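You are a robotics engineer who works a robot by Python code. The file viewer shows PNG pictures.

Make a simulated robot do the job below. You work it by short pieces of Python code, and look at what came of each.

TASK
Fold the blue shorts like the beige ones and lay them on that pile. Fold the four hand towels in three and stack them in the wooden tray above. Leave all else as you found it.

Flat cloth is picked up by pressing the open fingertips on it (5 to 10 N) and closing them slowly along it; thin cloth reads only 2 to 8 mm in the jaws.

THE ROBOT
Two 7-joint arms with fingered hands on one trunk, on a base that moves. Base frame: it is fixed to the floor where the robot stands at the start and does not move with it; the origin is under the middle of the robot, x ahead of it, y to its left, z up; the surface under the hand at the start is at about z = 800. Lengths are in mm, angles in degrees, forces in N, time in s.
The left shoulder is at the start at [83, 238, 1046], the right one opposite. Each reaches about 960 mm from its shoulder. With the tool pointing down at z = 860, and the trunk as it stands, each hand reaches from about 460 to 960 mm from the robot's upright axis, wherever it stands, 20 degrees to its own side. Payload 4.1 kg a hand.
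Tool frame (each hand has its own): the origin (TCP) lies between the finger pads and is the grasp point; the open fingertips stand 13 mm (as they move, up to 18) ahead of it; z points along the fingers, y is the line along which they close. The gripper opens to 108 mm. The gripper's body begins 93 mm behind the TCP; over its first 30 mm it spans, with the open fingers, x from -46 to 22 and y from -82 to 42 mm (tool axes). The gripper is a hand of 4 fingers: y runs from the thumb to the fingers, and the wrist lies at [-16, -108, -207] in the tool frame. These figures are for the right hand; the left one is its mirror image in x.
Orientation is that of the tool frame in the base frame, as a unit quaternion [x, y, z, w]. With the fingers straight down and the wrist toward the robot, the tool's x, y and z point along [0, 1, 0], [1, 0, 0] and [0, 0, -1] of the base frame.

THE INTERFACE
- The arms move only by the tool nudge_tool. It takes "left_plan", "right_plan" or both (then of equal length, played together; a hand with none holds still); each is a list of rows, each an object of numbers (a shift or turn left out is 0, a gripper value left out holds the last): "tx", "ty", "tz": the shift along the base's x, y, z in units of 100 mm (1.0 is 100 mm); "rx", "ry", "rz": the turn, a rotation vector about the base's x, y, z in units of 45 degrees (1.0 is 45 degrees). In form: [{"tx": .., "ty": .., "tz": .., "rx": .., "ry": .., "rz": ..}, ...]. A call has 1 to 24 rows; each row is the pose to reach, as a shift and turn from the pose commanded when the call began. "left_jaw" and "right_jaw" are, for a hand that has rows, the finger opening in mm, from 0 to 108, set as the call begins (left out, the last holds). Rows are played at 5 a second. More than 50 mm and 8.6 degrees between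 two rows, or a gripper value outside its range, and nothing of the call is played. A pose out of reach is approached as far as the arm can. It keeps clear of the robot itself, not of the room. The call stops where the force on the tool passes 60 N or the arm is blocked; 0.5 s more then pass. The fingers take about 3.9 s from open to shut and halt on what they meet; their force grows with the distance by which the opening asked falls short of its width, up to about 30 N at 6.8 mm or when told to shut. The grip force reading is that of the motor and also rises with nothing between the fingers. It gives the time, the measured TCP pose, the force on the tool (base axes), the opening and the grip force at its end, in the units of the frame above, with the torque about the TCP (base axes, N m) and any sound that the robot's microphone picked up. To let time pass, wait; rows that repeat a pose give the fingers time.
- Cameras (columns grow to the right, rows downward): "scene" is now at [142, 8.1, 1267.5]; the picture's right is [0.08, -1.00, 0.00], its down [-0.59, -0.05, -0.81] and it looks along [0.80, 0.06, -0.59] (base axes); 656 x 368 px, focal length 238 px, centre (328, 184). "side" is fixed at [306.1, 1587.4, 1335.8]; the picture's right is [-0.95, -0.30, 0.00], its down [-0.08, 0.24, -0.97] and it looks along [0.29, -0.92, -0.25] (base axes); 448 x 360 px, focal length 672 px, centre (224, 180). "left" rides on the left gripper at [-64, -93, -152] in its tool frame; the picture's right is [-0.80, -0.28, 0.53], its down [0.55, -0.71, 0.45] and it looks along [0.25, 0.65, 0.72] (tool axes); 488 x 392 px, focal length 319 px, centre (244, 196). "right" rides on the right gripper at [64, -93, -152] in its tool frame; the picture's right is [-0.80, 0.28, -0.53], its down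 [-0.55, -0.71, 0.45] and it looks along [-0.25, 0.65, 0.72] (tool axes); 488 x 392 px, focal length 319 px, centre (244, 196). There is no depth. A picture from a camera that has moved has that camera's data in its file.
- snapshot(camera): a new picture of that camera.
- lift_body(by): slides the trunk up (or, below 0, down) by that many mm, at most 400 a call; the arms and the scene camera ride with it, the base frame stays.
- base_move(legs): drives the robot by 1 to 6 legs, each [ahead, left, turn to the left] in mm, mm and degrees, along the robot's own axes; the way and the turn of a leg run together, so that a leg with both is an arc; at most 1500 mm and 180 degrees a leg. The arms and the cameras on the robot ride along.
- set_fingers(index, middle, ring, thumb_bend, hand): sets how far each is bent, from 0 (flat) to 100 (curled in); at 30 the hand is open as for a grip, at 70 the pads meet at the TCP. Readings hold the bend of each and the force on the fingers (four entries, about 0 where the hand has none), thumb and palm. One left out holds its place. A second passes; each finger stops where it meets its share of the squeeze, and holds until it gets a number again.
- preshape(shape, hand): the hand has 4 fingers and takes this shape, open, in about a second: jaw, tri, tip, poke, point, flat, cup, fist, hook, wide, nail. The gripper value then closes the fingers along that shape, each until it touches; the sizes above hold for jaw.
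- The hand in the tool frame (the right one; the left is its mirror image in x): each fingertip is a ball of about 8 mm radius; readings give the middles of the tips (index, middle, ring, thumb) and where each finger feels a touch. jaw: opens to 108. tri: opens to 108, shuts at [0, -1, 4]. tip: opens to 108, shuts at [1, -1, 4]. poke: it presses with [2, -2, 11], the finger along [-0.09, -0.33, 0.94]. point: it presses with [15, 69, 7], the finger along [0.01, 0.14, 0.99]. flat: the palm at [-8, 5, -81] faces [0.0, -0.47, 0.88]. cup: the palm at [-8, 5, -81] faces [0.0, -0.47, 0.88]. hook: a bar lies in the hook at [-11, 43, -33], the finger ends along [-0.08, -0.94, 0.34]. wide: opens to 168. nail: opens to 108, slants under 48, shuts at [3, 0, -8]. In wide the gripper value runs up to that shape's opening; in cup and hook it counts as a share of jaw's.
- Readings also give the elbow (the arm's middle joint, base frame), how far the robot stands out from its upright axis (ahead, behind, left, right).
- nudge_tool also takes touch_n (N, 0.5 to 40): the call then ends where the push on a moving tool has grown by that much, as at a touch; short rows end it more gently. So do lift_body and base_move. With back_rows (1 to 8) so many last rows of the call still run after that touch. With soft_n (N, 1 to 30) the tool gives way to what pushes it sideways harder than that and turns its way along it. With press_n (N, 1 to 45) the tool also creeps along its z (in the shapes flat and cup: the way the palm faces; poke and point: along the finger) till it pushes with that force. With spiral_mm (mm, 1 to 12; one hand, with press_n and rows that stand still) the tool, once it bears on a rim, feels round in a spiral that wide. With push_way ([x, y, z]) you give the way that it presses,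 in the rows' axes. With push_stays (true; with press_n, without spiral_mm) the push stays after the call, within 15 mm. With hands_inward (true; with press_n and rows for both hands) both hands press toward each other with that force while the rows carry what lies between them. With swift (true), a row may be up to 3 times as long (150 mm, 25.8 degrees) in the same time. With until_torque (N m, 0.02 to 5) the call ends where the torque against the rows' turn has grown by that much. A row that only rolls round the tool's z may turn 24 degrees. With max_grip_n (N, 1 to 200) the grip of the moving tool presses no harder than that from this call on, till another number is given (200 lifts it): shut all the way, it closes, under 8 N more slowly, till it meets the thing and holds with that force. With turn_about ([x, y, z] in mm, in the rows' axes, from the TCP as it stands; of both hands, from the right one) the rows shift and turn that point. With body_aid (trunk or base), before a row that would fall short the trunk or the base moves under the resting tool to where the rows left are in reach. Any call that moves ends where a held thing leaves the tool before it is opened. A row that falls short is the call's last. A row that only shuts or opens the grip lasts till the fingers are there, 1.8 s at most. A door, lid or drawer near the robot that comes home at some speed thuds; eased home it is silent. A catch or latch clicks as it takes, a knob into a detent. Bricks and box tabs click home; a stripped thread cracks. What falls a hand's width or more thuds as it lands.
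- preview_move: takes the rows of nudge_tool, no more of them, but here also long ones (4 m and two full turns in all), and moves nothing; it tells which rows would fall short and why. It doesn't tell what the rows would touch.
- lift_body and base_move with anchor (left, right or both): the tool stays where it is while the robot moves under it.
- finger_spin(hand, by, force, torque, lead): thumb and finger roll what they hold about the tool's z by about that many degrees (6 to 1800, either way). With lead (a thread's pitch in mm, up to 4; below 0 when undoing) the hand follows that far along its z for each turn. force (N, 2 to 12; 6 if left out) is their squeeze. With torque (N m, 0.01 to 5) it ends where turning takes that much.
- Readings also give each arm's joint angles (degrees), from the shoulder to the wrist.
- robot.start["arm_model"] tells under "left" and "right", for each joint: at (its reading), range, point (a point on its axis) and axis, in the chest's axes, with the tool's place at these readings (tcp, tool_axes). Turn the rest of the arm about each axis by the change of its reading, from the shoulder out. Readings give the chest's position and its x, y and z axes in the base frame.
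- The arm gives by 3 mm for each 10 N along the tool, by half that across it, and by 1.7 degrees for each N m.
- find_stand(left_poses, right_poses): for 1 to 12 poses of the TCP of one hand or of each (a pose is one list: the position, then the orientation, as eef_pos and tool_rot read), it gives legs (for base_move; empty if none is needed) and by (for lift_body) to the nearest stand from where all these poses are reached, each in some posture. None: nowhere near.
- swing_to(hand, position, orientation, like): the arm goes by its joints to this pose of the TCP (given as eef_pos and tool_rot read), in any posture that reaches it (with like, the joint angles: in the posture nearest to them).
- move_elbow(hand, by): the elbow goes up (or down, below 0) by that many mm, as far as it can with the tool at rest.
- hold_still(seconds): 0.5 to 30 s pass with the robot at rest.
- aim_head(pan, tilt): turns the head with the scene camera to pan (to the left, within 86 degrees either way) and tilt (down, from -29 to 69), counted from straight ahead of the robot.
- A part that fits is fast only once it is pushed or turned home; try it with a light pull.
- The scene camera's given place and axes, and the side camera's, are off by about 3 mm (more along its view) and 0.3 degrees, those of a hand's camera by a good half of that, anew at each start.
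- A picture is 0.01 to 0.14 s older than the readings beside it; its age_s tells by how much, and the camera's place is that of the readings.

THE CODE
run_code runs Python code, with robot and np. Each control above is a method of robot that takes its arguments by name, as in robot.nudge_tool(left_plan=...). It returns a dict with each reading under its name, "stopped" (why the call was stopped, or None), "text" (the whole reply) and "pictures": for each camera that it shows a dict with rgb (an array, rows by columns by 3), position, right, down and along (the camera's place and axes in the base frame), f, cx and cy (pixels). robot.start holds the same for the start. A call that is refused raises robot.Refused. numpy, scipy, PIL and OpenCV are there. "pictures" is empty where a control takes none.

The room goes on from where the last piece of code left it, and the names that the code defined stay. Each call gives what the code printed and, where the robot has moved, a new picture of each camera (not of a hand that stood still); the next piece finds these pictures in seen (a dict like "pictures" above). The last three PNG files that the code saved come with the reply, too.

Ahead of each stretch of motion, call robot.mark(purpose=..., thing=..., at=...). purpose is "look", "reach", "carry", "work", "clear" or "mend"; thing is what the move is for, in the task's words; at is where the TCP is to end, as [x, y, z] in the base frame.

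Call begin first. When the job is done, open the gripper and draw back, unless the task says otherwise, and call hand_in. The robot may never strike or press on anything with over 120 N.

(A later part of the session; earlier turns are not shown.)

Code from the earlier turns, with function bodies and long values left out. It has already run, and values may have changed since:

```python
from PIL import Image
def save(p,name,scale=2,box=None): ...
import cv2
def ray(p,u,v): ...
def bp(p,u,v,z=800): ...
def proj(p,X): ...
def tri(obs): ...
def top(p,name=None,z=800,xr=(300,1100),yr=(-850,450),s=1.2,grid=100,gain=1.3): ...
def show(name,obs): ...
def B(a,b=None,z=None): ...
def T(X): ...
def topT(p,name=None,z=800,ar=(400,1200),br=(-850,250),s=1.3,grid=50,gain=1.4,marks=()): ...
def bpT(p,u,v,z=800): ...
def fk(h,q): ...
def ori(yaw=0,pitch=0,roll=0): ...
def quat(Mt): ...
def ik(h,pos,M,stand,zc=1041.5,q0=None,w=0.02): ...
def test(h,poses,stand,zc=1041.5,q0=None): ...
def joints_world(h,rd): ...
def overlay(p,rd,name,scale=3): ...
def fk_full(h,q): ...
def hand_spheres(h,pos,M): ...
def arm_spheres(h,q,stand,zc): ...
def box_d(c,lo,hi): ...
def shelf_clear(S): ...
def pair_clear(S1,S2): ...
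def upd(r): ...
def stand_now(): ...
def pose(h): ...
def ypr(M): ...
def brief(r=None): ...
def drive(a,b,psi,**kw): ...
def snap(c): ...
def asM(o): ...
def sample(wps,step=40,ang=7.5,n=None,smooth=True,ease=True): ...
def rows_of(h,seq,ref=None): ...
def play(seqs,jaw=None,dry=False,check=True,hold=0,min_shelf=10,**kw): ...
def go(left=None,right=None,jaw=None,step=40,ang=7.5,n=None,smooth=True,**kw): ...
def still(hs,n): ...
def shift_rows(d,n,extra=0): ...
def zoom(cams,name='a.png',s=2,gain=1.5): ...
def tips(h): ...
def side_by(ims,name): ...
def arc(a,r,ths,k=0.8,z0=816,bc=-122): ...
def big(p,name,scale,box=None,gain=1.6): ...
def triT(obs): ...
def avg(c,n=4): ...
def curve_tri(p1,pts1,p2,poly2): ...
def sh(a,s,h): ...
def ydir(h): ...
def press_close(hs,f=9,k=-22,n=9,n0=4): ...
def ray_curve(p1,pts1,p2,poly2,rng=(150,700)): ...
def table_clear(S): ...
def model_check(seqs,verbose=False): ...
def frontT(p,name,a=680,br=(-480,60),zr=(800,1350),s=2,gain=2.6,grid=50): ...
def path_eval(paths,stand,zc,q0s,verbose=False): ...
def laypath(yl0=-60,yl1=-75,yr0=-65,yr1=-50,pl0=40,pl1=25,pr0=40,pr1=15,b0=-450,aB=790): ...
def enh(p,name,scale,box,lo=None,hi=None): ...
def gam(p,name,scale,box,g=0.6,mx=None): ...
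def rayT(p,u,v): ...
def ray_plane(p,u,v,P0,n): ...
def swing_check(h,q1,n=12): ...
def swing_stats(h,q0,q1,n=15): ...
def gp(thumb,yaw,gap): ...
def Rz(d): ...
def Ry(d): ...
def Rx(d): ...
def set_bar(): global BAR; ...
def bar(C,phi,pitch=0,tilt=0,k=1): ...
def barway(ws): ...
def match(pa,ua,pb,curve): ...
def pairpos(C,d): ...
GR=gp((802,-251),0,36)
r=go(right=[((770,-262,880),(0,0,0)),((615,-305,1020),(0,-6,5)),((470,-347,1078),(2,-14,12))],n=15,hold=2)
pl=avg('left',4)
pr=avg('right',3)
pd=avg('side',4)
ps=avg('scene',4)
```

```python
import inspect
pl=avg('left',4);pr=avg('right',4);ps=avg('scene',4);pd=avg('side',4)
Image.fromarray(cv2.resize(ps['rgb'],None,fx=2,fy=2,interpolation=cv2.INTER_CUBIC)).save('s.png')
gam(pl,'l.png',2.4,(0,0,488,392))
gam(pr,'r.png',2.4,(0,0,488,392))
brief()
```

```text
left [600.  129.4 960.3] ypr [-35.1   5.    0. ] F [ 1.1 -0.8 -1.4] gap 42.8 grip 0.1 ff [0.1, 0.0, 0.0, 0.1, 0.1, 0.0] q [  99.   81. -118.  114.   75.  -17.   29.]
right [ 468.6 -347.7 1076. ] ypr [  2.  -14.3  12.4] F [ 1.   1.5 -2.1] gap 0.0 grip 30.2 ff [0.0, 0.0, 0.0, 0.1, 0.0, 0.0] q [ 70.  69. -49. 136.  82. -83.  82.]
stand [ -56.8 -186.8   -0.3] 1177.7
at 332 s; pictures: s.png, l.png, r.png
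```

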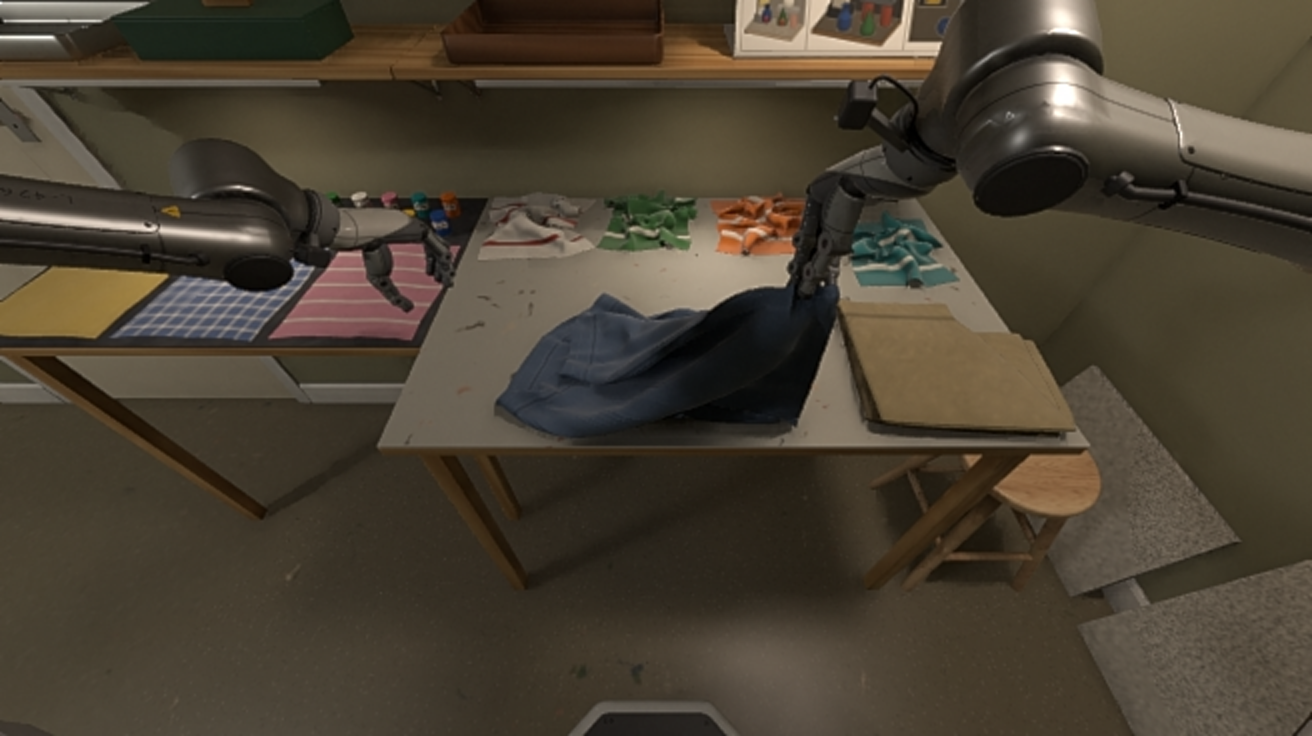

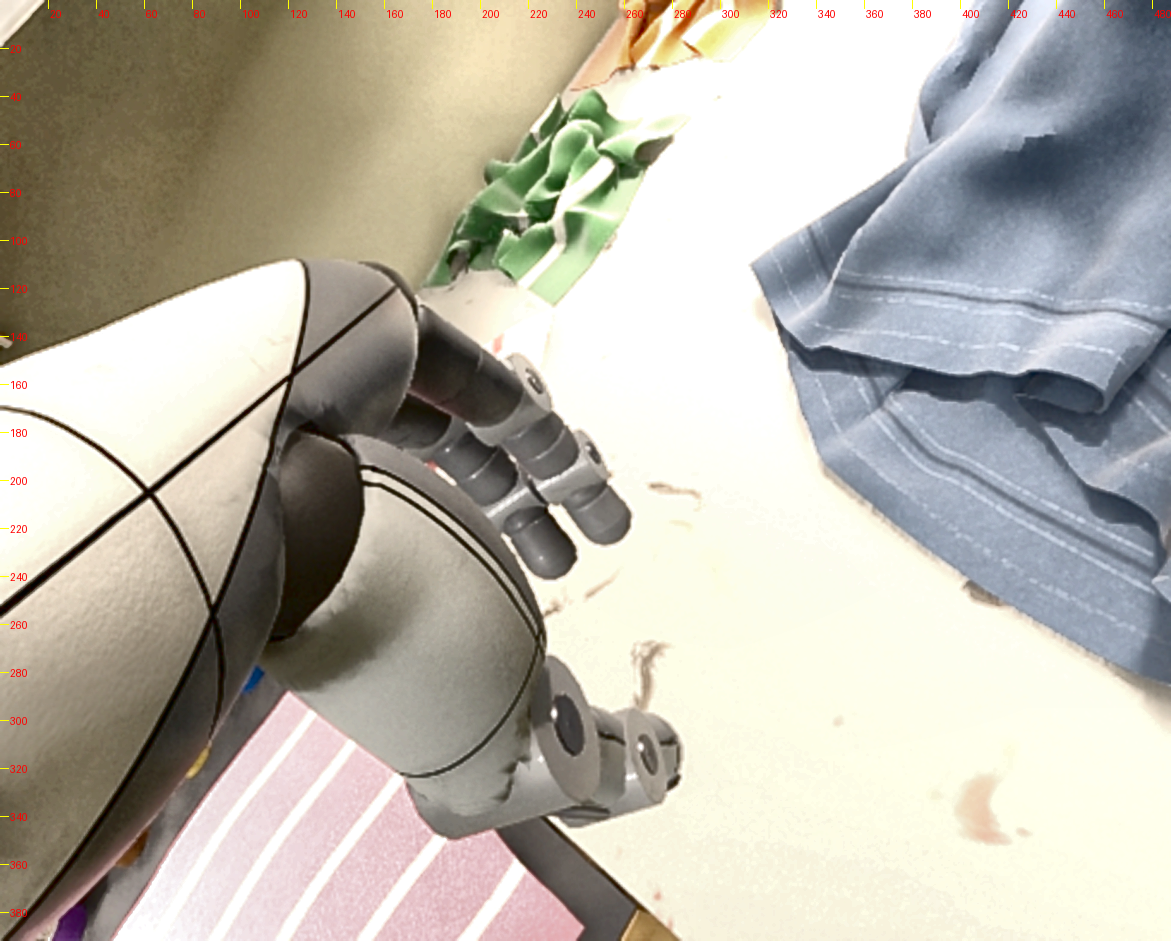

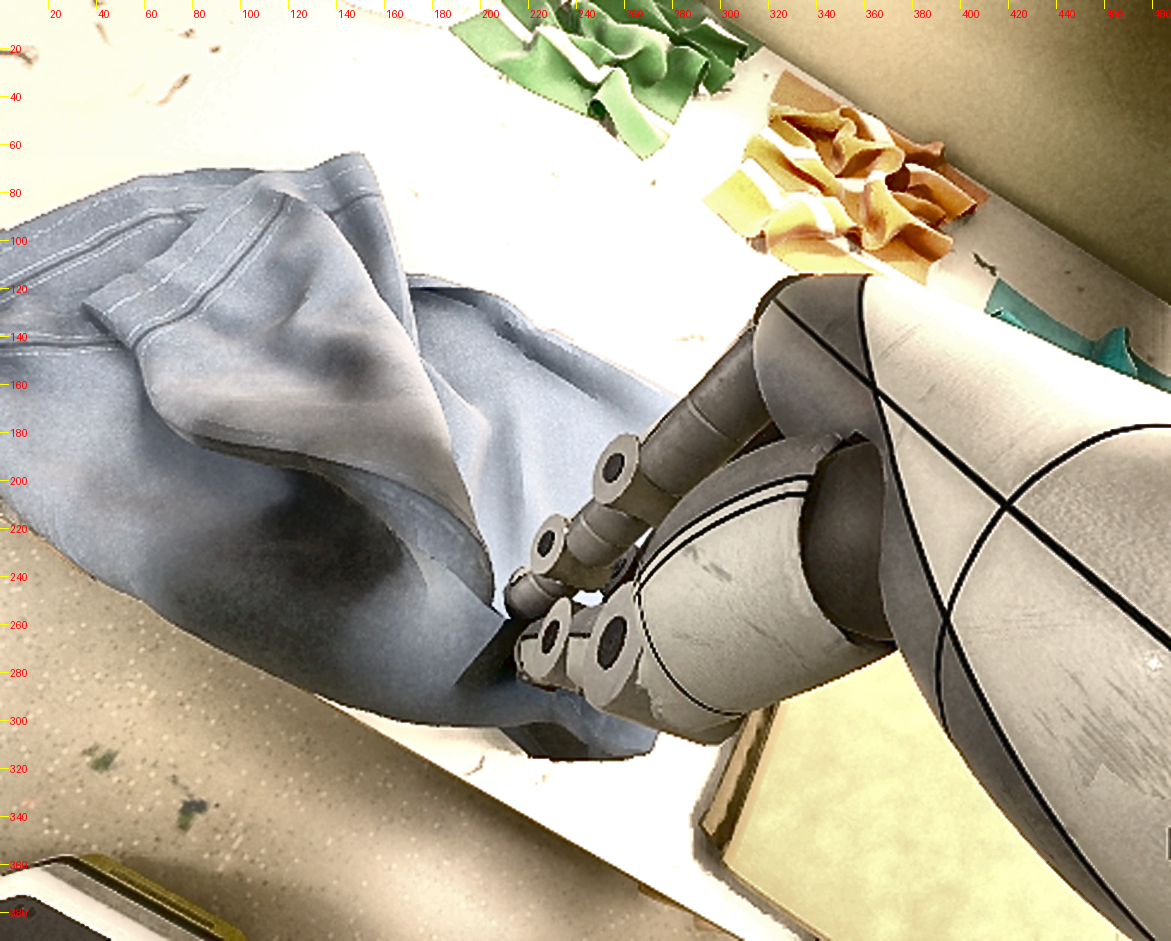

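```python
gam(ps,'s.png',6,(235,130,435,230))
gam(pl,'l.png',5,(290,40,488,300))
gam(pr,'r.png',5,(0,50,240,270))
```

```text
at 332 s; pictures: s.png, l.png, r.png
```

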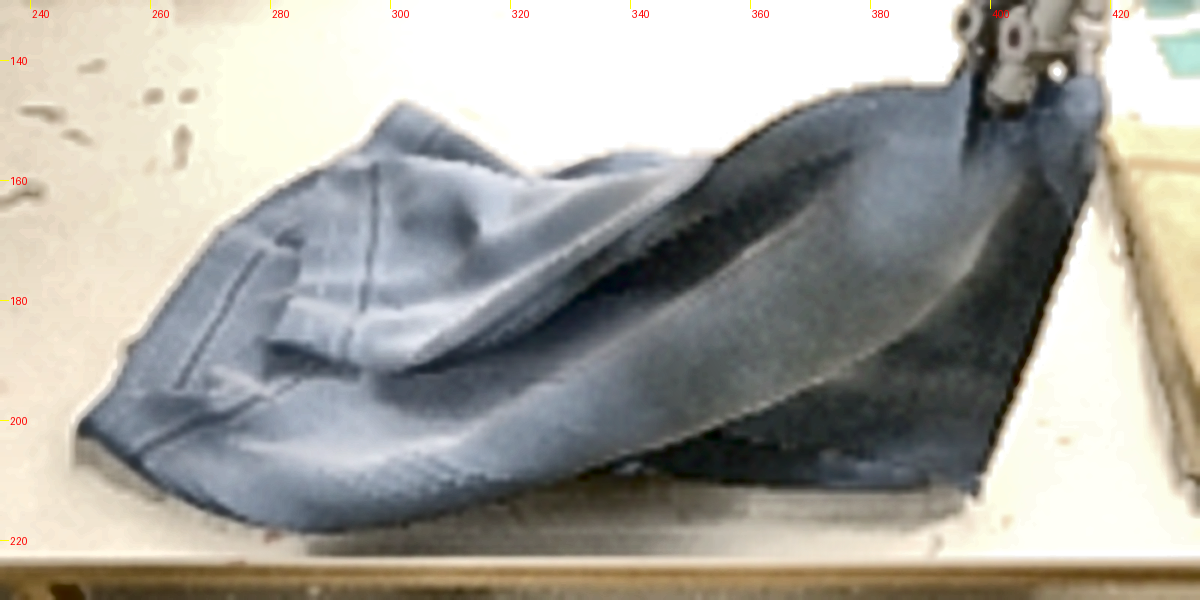

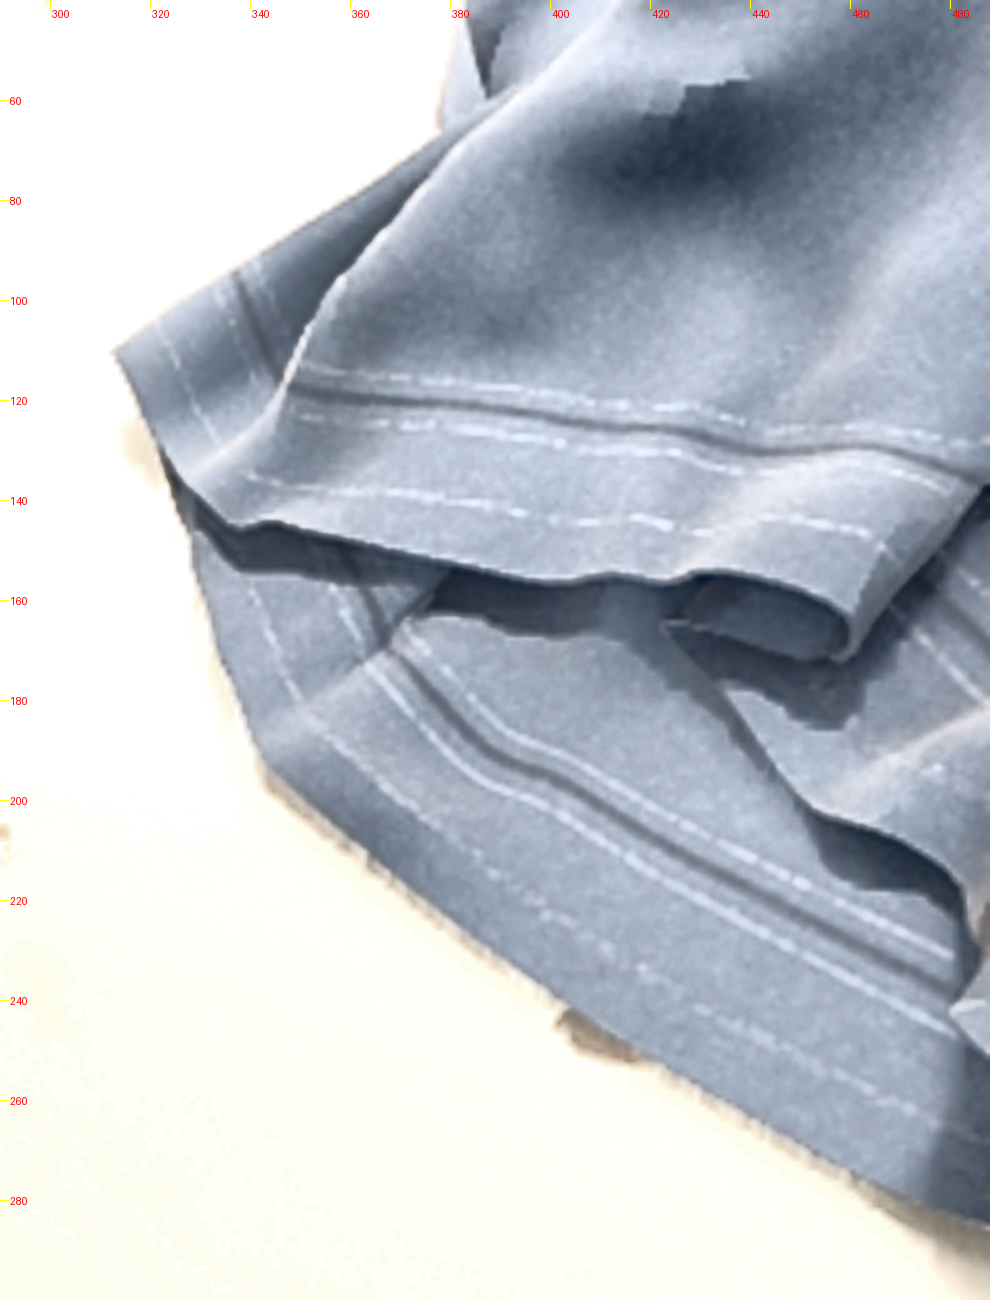

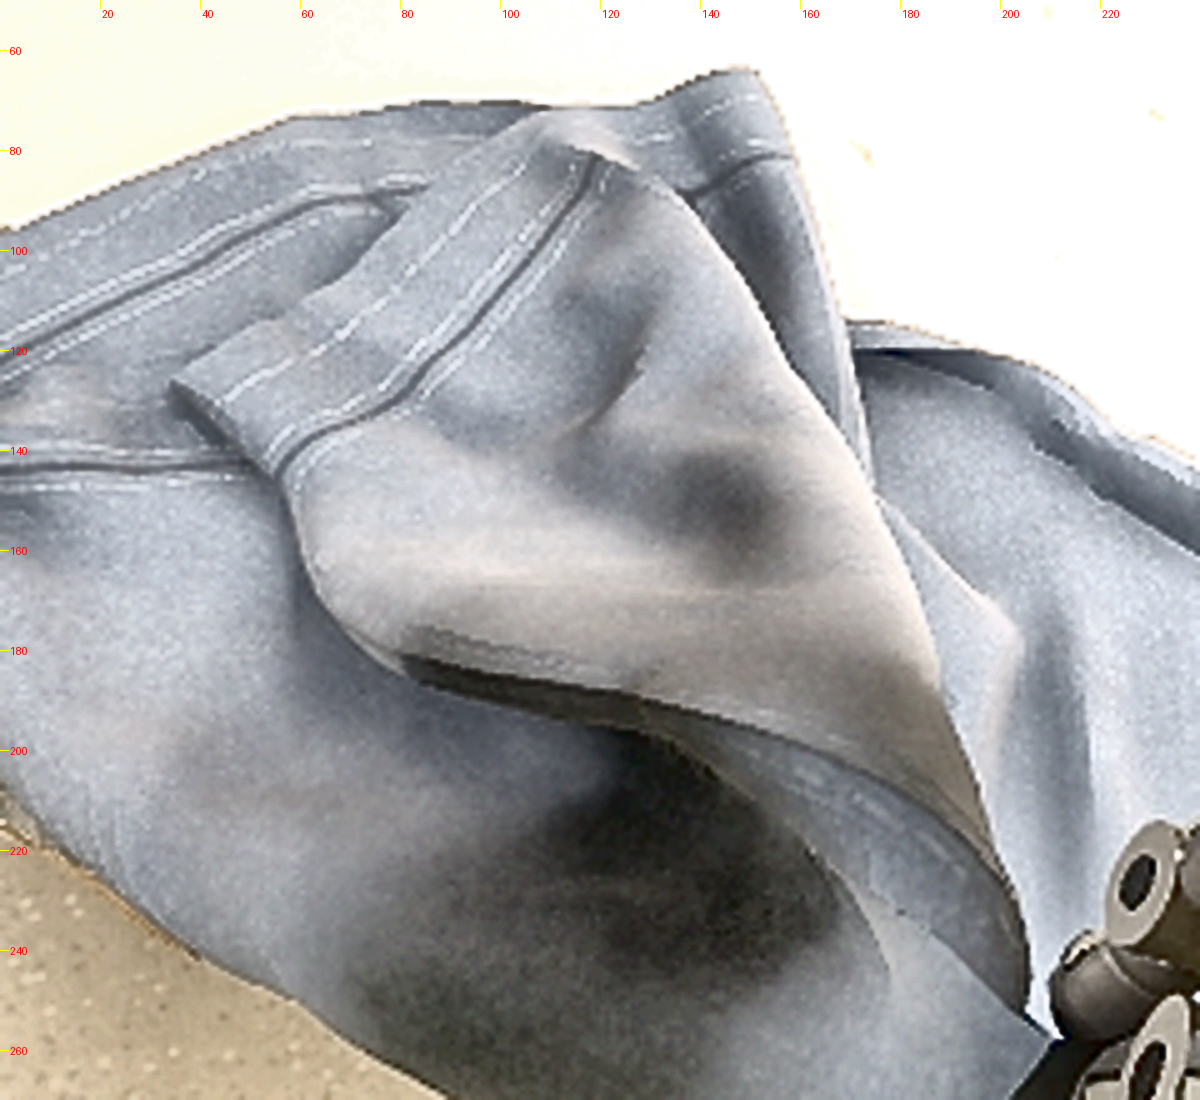

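```python
gam(pd,'d.png',7,(200,150,370,260))
topT(ps,'t1.png',z=808,ar=(430,830),br=(-480,150),s=2,gain=2.0)
topT(pr,'t2.png',z=808,ar=(430,830),br=(-480,150),s=2,gain=1.3)
```

```text
at 332 s; pictures: d.png, t1.png, t2.png
```

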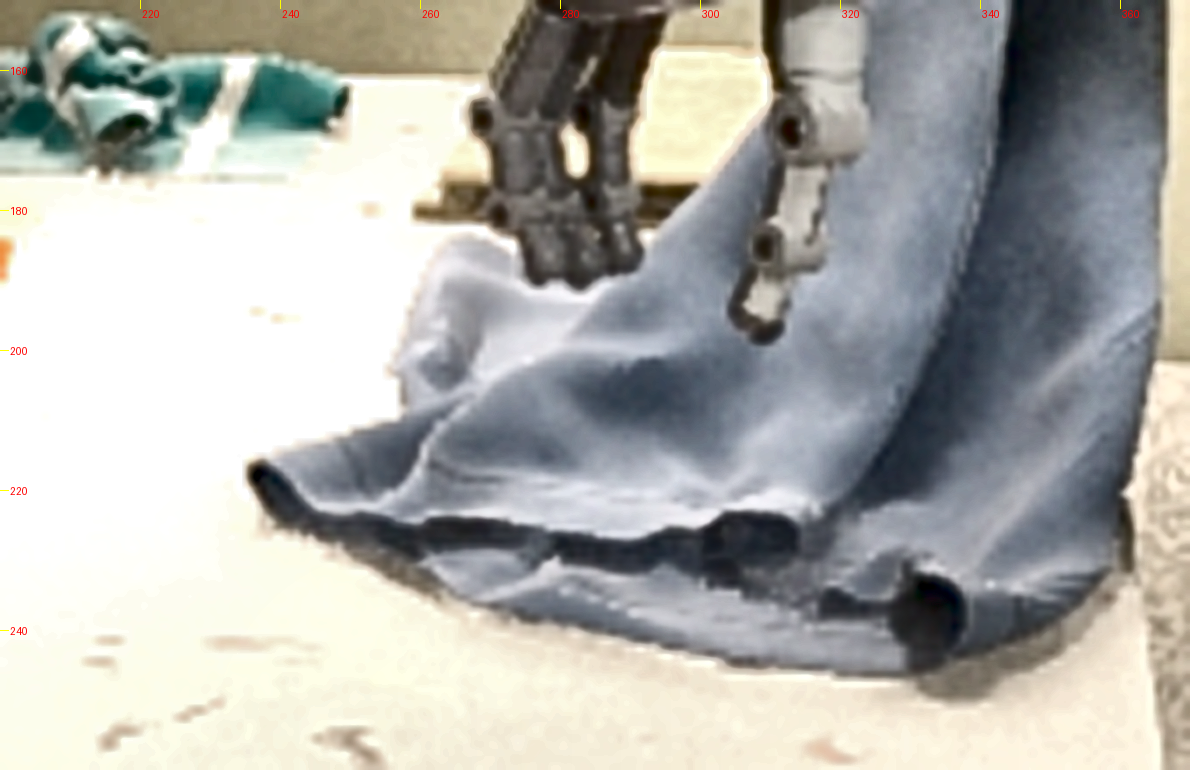

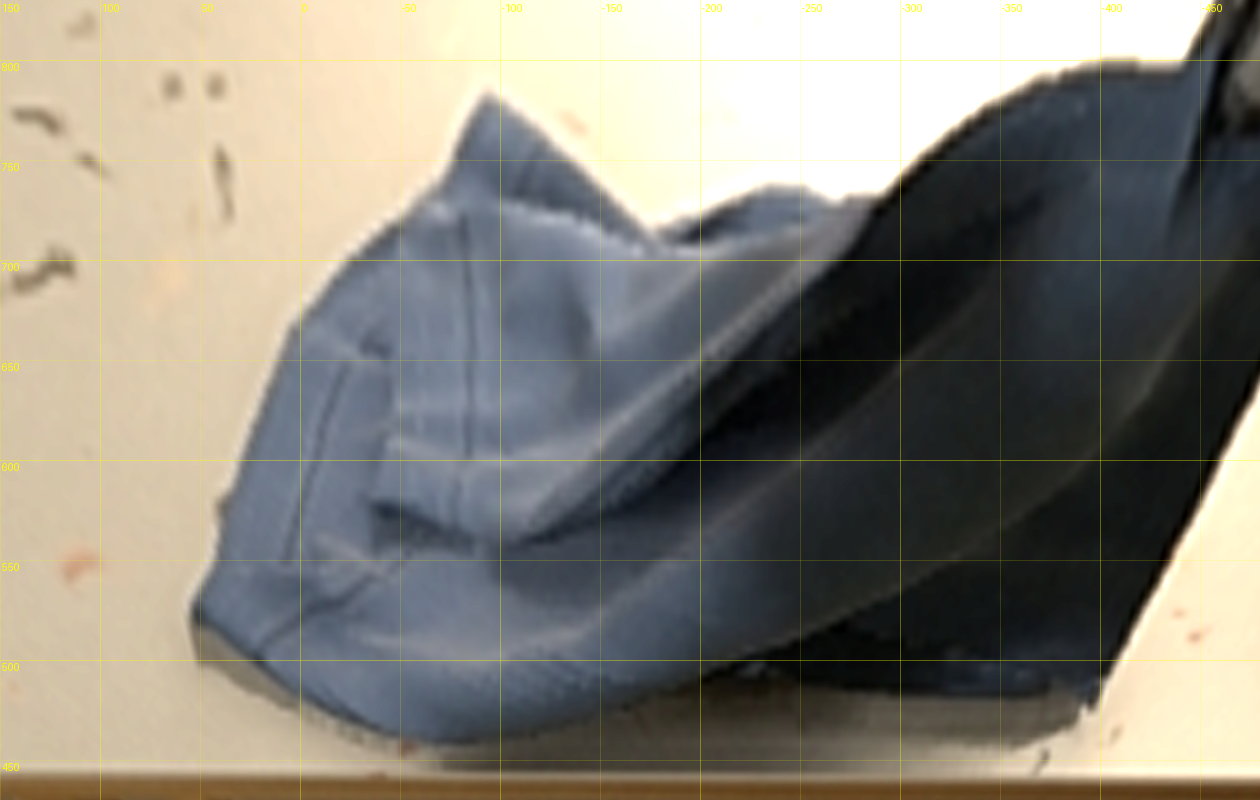

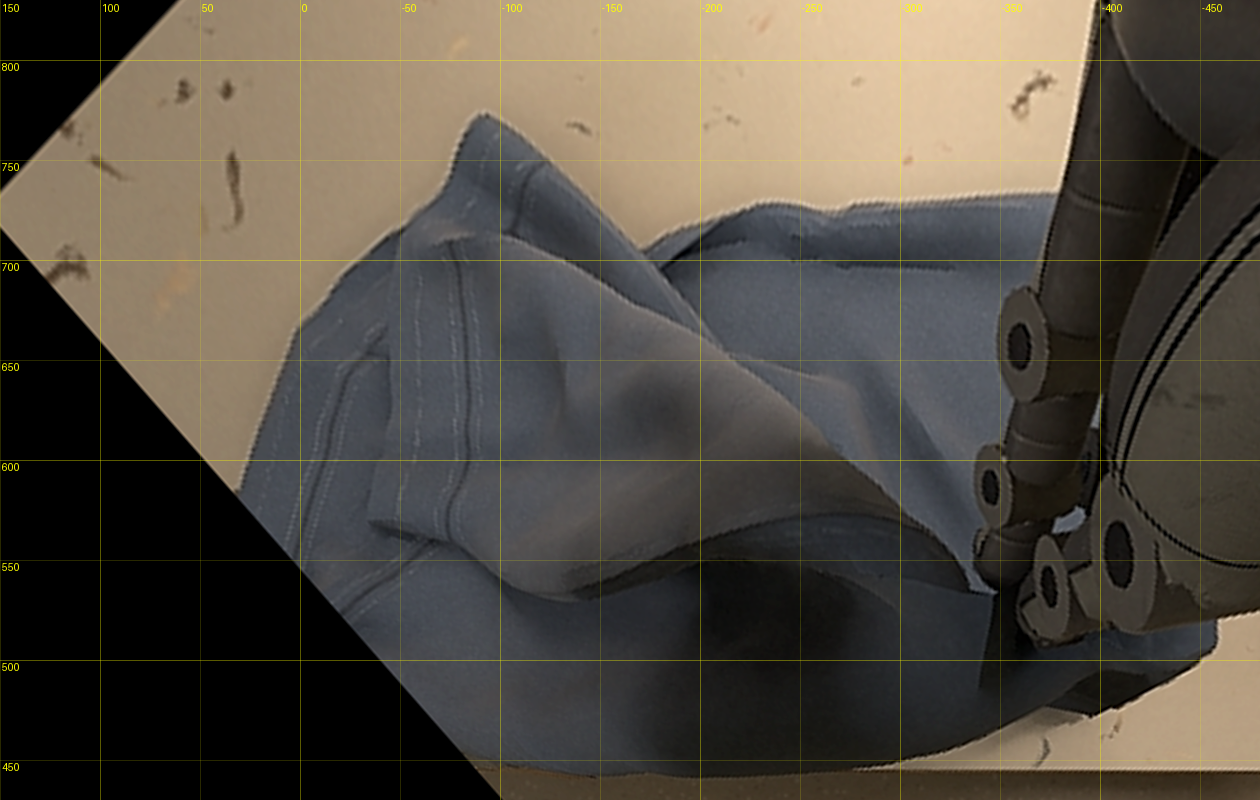

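```python
pl=avg('left',10);pr=avg('right',10)
gam(pl,'l.png',10,(305,80,420,210))
gam(pr,'r.png',9,(30,55,180,160))
for nm,obs in dict(loop=[(pl,459,171),(pr,34,126),(ps,279.5,187),(pd,313,226)],kink=[(pl,343,193),(pr,57,73),(ps,271,169)],far=[(pl,312,110),(pr,150,63.5),(ps,302,147),(pd,236,217)],
   loopseam=[(pl,486,136),(pr,56,145)],val=[(pl,337,145),(pr,108,72)],valseam=[(pl,347,117),(pr,119,81)],kinkseam=[(pl,367,169),(pr,66,90)],near=[(ps,248,201),(pd,336,236)]).items():
    print(nm,triT(obs))
```

```text
loop (array([566.2, -39.3, 820.1]), [array([-3.9, -2.2]), array([-0.7, -1.2]), array([0.3, 0.7]), array([0.9, 0.4])])
kink (array([663.6,   5.1, 806.7]), [array([-0.1,  0.2]), array([-0.3, -0.2]), array([0.2, 0. ])])
far (array([763.7, -97. , 818.8]), [array([-1.8,  1.5]), array([0.3, 0.3]), array([0.3, 0.6]), array([ 0.2, -1. ])])
loopseam (array([557. , -80.5, 817. ]), [array([-1.7, -0.5]), array([-0.6,  0.8])])
val (array([705.7, -54.8, 811.6]), [array([-3.2, -1.3]), array([-1. ,  2.5])])
valseam (array([696.6, -84.7, 826.9]), [array([-0., -0.]), array([0., 0.])])
kinkseam (array([646. , -27.5, 811.5]), [array([2. , 0.8]), array([ 0.7, -1.3])])
near (array([512.2,  46.6, 826.5]), [array([ 0.2, -0.8]), array([0.9, 0.7])])
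at 332 s; pictures: l.png, r.png
```

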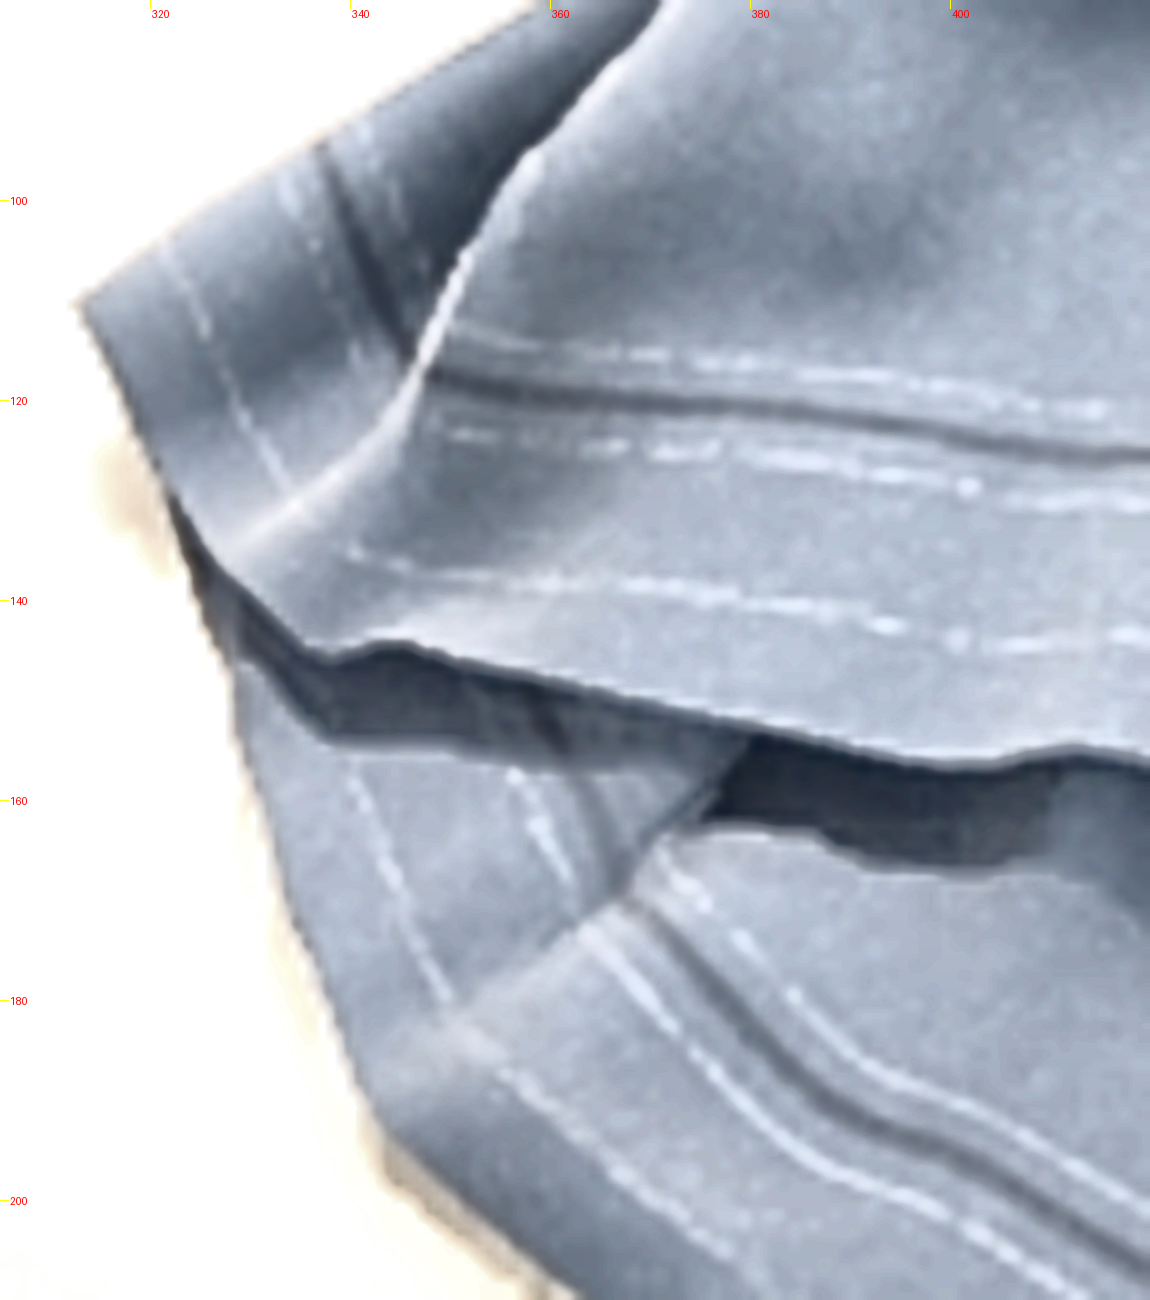

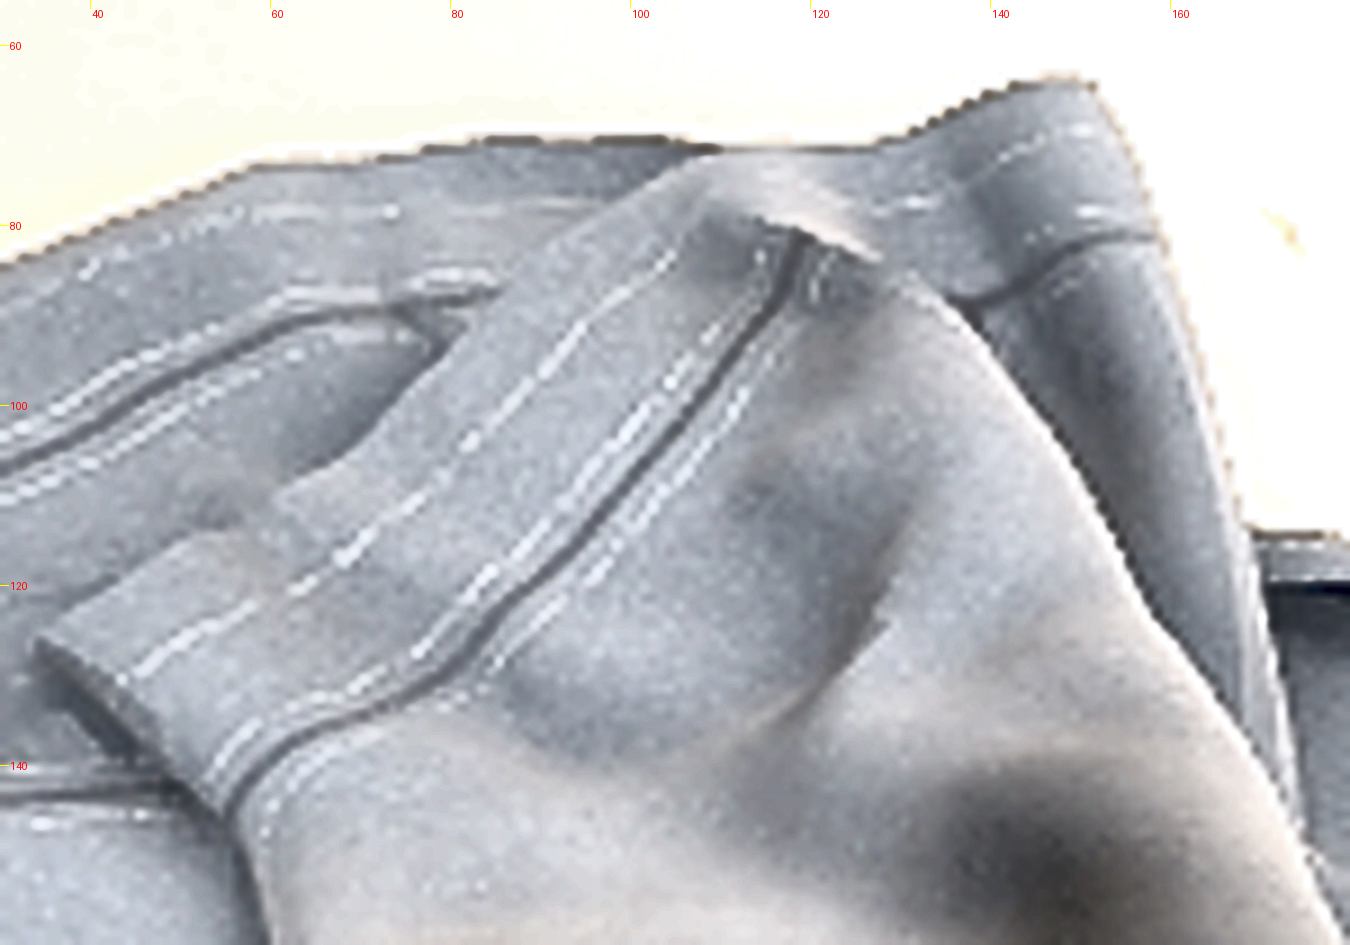

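```python
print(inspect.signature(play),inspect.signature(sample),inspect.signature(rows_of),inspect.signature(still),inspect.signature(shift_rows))
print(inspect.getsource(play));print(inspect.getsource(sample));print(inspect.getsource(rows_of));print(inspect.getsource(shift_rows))
print(go(left=[((628,20,885),ori(-24,0,0)),((632,-8,845),ori(-20,0,0)),((632,-8,818),ori(-20,0,0))],jaw={'left':22},dry=True))
```

```text
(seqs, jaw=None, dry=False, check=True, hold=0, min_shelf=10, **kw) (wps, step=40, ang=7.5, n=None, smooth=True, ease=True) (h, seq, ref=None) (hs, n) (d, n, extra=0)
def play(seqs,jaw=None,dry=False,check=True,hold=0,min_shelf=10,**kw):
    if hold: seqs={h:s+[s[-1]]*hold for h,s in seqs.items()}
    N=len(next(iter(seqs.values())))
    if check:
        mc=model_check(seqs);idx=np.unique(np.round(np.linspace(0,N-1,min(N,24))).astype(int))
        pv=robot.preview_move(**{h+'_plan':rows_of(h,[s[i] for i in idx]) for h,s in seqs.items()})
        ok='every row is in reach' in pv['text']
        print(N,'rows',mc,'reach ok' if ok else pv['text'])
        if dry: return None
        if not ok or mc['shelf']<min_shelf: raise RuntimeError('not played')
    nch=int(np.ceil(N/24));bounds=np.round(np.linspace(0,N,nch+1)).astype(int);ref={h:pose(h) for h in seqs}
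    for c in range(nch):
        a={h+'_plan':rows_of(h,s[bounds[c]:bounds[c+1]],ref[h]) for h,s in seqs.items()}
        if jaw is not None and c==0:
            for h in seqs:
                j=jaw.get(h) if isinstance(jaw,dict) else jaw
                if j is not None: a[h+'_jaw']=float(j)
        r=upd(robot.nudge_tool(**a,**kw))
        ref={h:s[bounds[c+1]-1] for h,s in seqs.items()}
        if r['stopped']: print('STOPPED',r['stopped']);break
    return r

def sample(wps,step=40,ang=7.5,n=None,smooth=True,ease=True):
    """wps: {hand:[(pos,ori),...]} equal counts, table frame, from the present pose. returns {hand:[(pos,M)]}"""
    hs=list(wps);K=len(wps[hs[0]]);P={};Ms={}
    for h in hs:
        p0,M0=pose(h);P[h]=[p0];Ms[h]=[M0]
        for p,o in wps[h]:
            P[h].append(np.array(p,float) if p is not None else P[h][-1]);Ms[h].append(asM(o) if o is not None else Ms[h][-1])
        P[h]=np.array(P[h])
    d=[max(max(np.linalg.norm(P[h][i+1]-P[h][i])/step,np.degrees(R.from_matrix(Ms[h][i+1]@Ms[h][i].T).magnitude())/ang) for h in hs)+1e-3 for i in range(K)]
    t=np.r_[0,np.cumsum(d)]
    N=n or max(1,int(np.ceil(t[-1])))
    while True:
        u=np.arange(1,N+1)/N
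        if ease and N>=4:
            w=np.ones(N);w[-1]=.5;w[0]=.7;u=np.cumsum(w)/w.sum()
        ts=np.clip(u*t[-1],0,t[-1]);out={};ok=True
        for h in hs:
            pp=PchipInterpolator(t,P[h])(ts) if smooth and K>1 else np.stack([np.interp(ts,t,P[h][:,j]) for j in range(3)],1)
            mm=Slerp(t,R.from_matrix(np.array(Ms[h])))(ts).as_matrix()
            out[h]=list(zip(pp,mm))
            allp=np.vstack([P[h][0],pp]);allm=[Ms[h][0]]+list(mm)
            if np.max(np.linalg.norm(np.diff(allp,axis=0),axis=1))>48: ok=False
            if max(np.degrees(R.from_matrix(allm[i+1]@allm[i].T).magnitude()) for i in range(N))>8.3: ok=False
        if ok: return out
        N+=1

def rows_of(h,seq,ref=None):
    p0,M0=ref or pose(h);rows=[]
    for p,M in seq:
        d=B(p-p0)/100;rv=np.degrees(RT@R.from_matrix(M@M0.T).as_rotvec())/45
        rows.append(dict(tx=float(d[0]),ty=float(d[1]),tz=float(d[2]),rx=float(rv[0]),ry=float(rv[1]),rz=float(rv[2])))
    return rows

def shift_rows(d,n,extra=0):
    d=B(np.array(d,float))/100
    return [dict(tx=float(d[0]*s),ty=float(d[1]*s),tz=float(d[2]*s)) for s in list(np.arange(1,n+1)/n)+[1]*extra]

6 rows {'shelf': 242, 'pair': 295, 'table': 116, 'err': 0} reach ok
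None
at 332 s; pictures: scene, side
```

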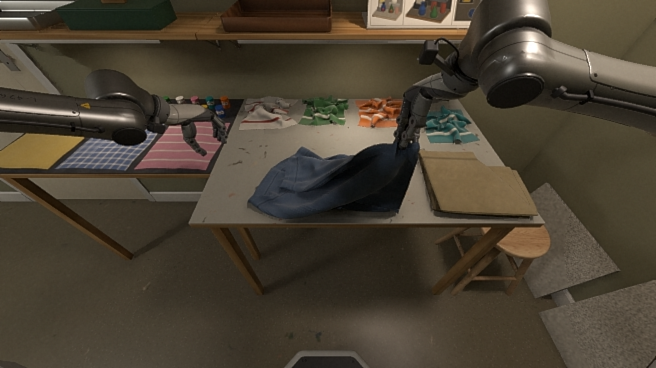

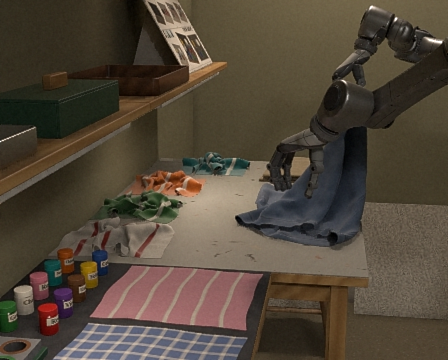

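```python
robot.mark(purpose='reach',thing='blue shorts (lower waist corner)',at=B(632,-8,814).tolist())
r=go(left=[((628,20,885),ori(-24,0,0)),((632,-8,845),ori(-20,0,0)),((632,-8,817),ori(-20,0,0))],jaw={'left':22},n=8);brief(r)
r=upd(robot.nudge_tool(**still(['left'],3),press_n=5));brief(r)
robot.mark(purpose='work',thing='blue shorts (smooth the lower waist corner flat)',at=B(674,26,814).tolist())
p,M=pose('left')
r=go(left=[((674,26,p[2]),ori(-11,0,0))],n=7,press_n=5,check=False);brief(r)
pl=avg('left',3);pr=avg('right',3);ps=avg('scene',3);pd=avg('side',3)
gam(pl,'l.png',2.4,(0,0,488,392));topT(pr,'t2.png',z=808,ar=(430,830),br=(-480,150),s=2,gain=1.3);gam(pd,'d.png',7,(200,150,370,260))
```

```text
8 rows {'shelf': 243, 'pair': 291, 'table': 115, 'err': 0} reach ok
stopped: None | t 334.4 {}
left [632.2  -7.5 816.9] ypr [-19.8  -0.3  -0. ] F [ 0.6 -1.5 -0.4] gap 21.2 grip 0.0 ff [0.1, 0.1, 0.1, 0.0, 0.0, 0.1] q [  75.   57. -101.  104.   36.  -38.   76.]
right [ 468.9 -348.1 1075.8] ypr [  1.9 -14.3  12.4] F [ 1.2  1.2 -1.5] gap 0.0 grip 29.6 ff [0.1, 0.0, 0.0, 0.0, 0.0, 0.0] q [ 71.  69. -49. 136.  82. -83.  82.]
stand [ -56.8 -186.8   -0.3] 1177.7
stopped: None | t 335.5 {}
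left [632.9  -7.8 813.5] ypr [-19.8  -0.2  -0. ] F [-2.  -0.3  4.6] gap 22.5 grip 0.0 ff [0.0, 0.0, 0.1, 0.1, 0.0, 0.0] q [  74.   57. -101.  104.   36.  -38.   76.]
right [ 468.6 -348.2 1075.8] ypr [  1.9 -14.3  12.4] F [ 1.2  1.1 -1.5] gap 0.0 grip 29.7 ff [0.0, 0.0, 0.0, 0.0, 0.1, 0.1] q [ 70.  69. -49. 136.  82. -83.  82.]
stand [ -56.8 -186.8   -0.3] 1177.7
stopped: None | t 337.5 {}
left [673.1  25.  813.6] ypr [-11.1   0.3  -0.2] F [-0.8 -3.4  6.2] gap 21.8 grip 0.0 ff [0.0, 0.1, 0.0, 0.0, 0.0, 0.1] q [  73.   56. -100.   96.   39.  -39.   78.]
right [ 468.5 -348.6 1075.9] ypr [  1.9 -14.3  12.4] F [ 1.1  1.4 -1.6] gap 0.0 grip 30.2 ff [0.0, 0.0, 0.0, 0.0, 0.0, 0.0] q [ 70.  69. -49. 136.  82. -83.  82.]
stand [ -56.8 -186.8   -0.3] 1177.7
at 338 s; pictures: scene, left, side, l.png, t2.png, d.png
```

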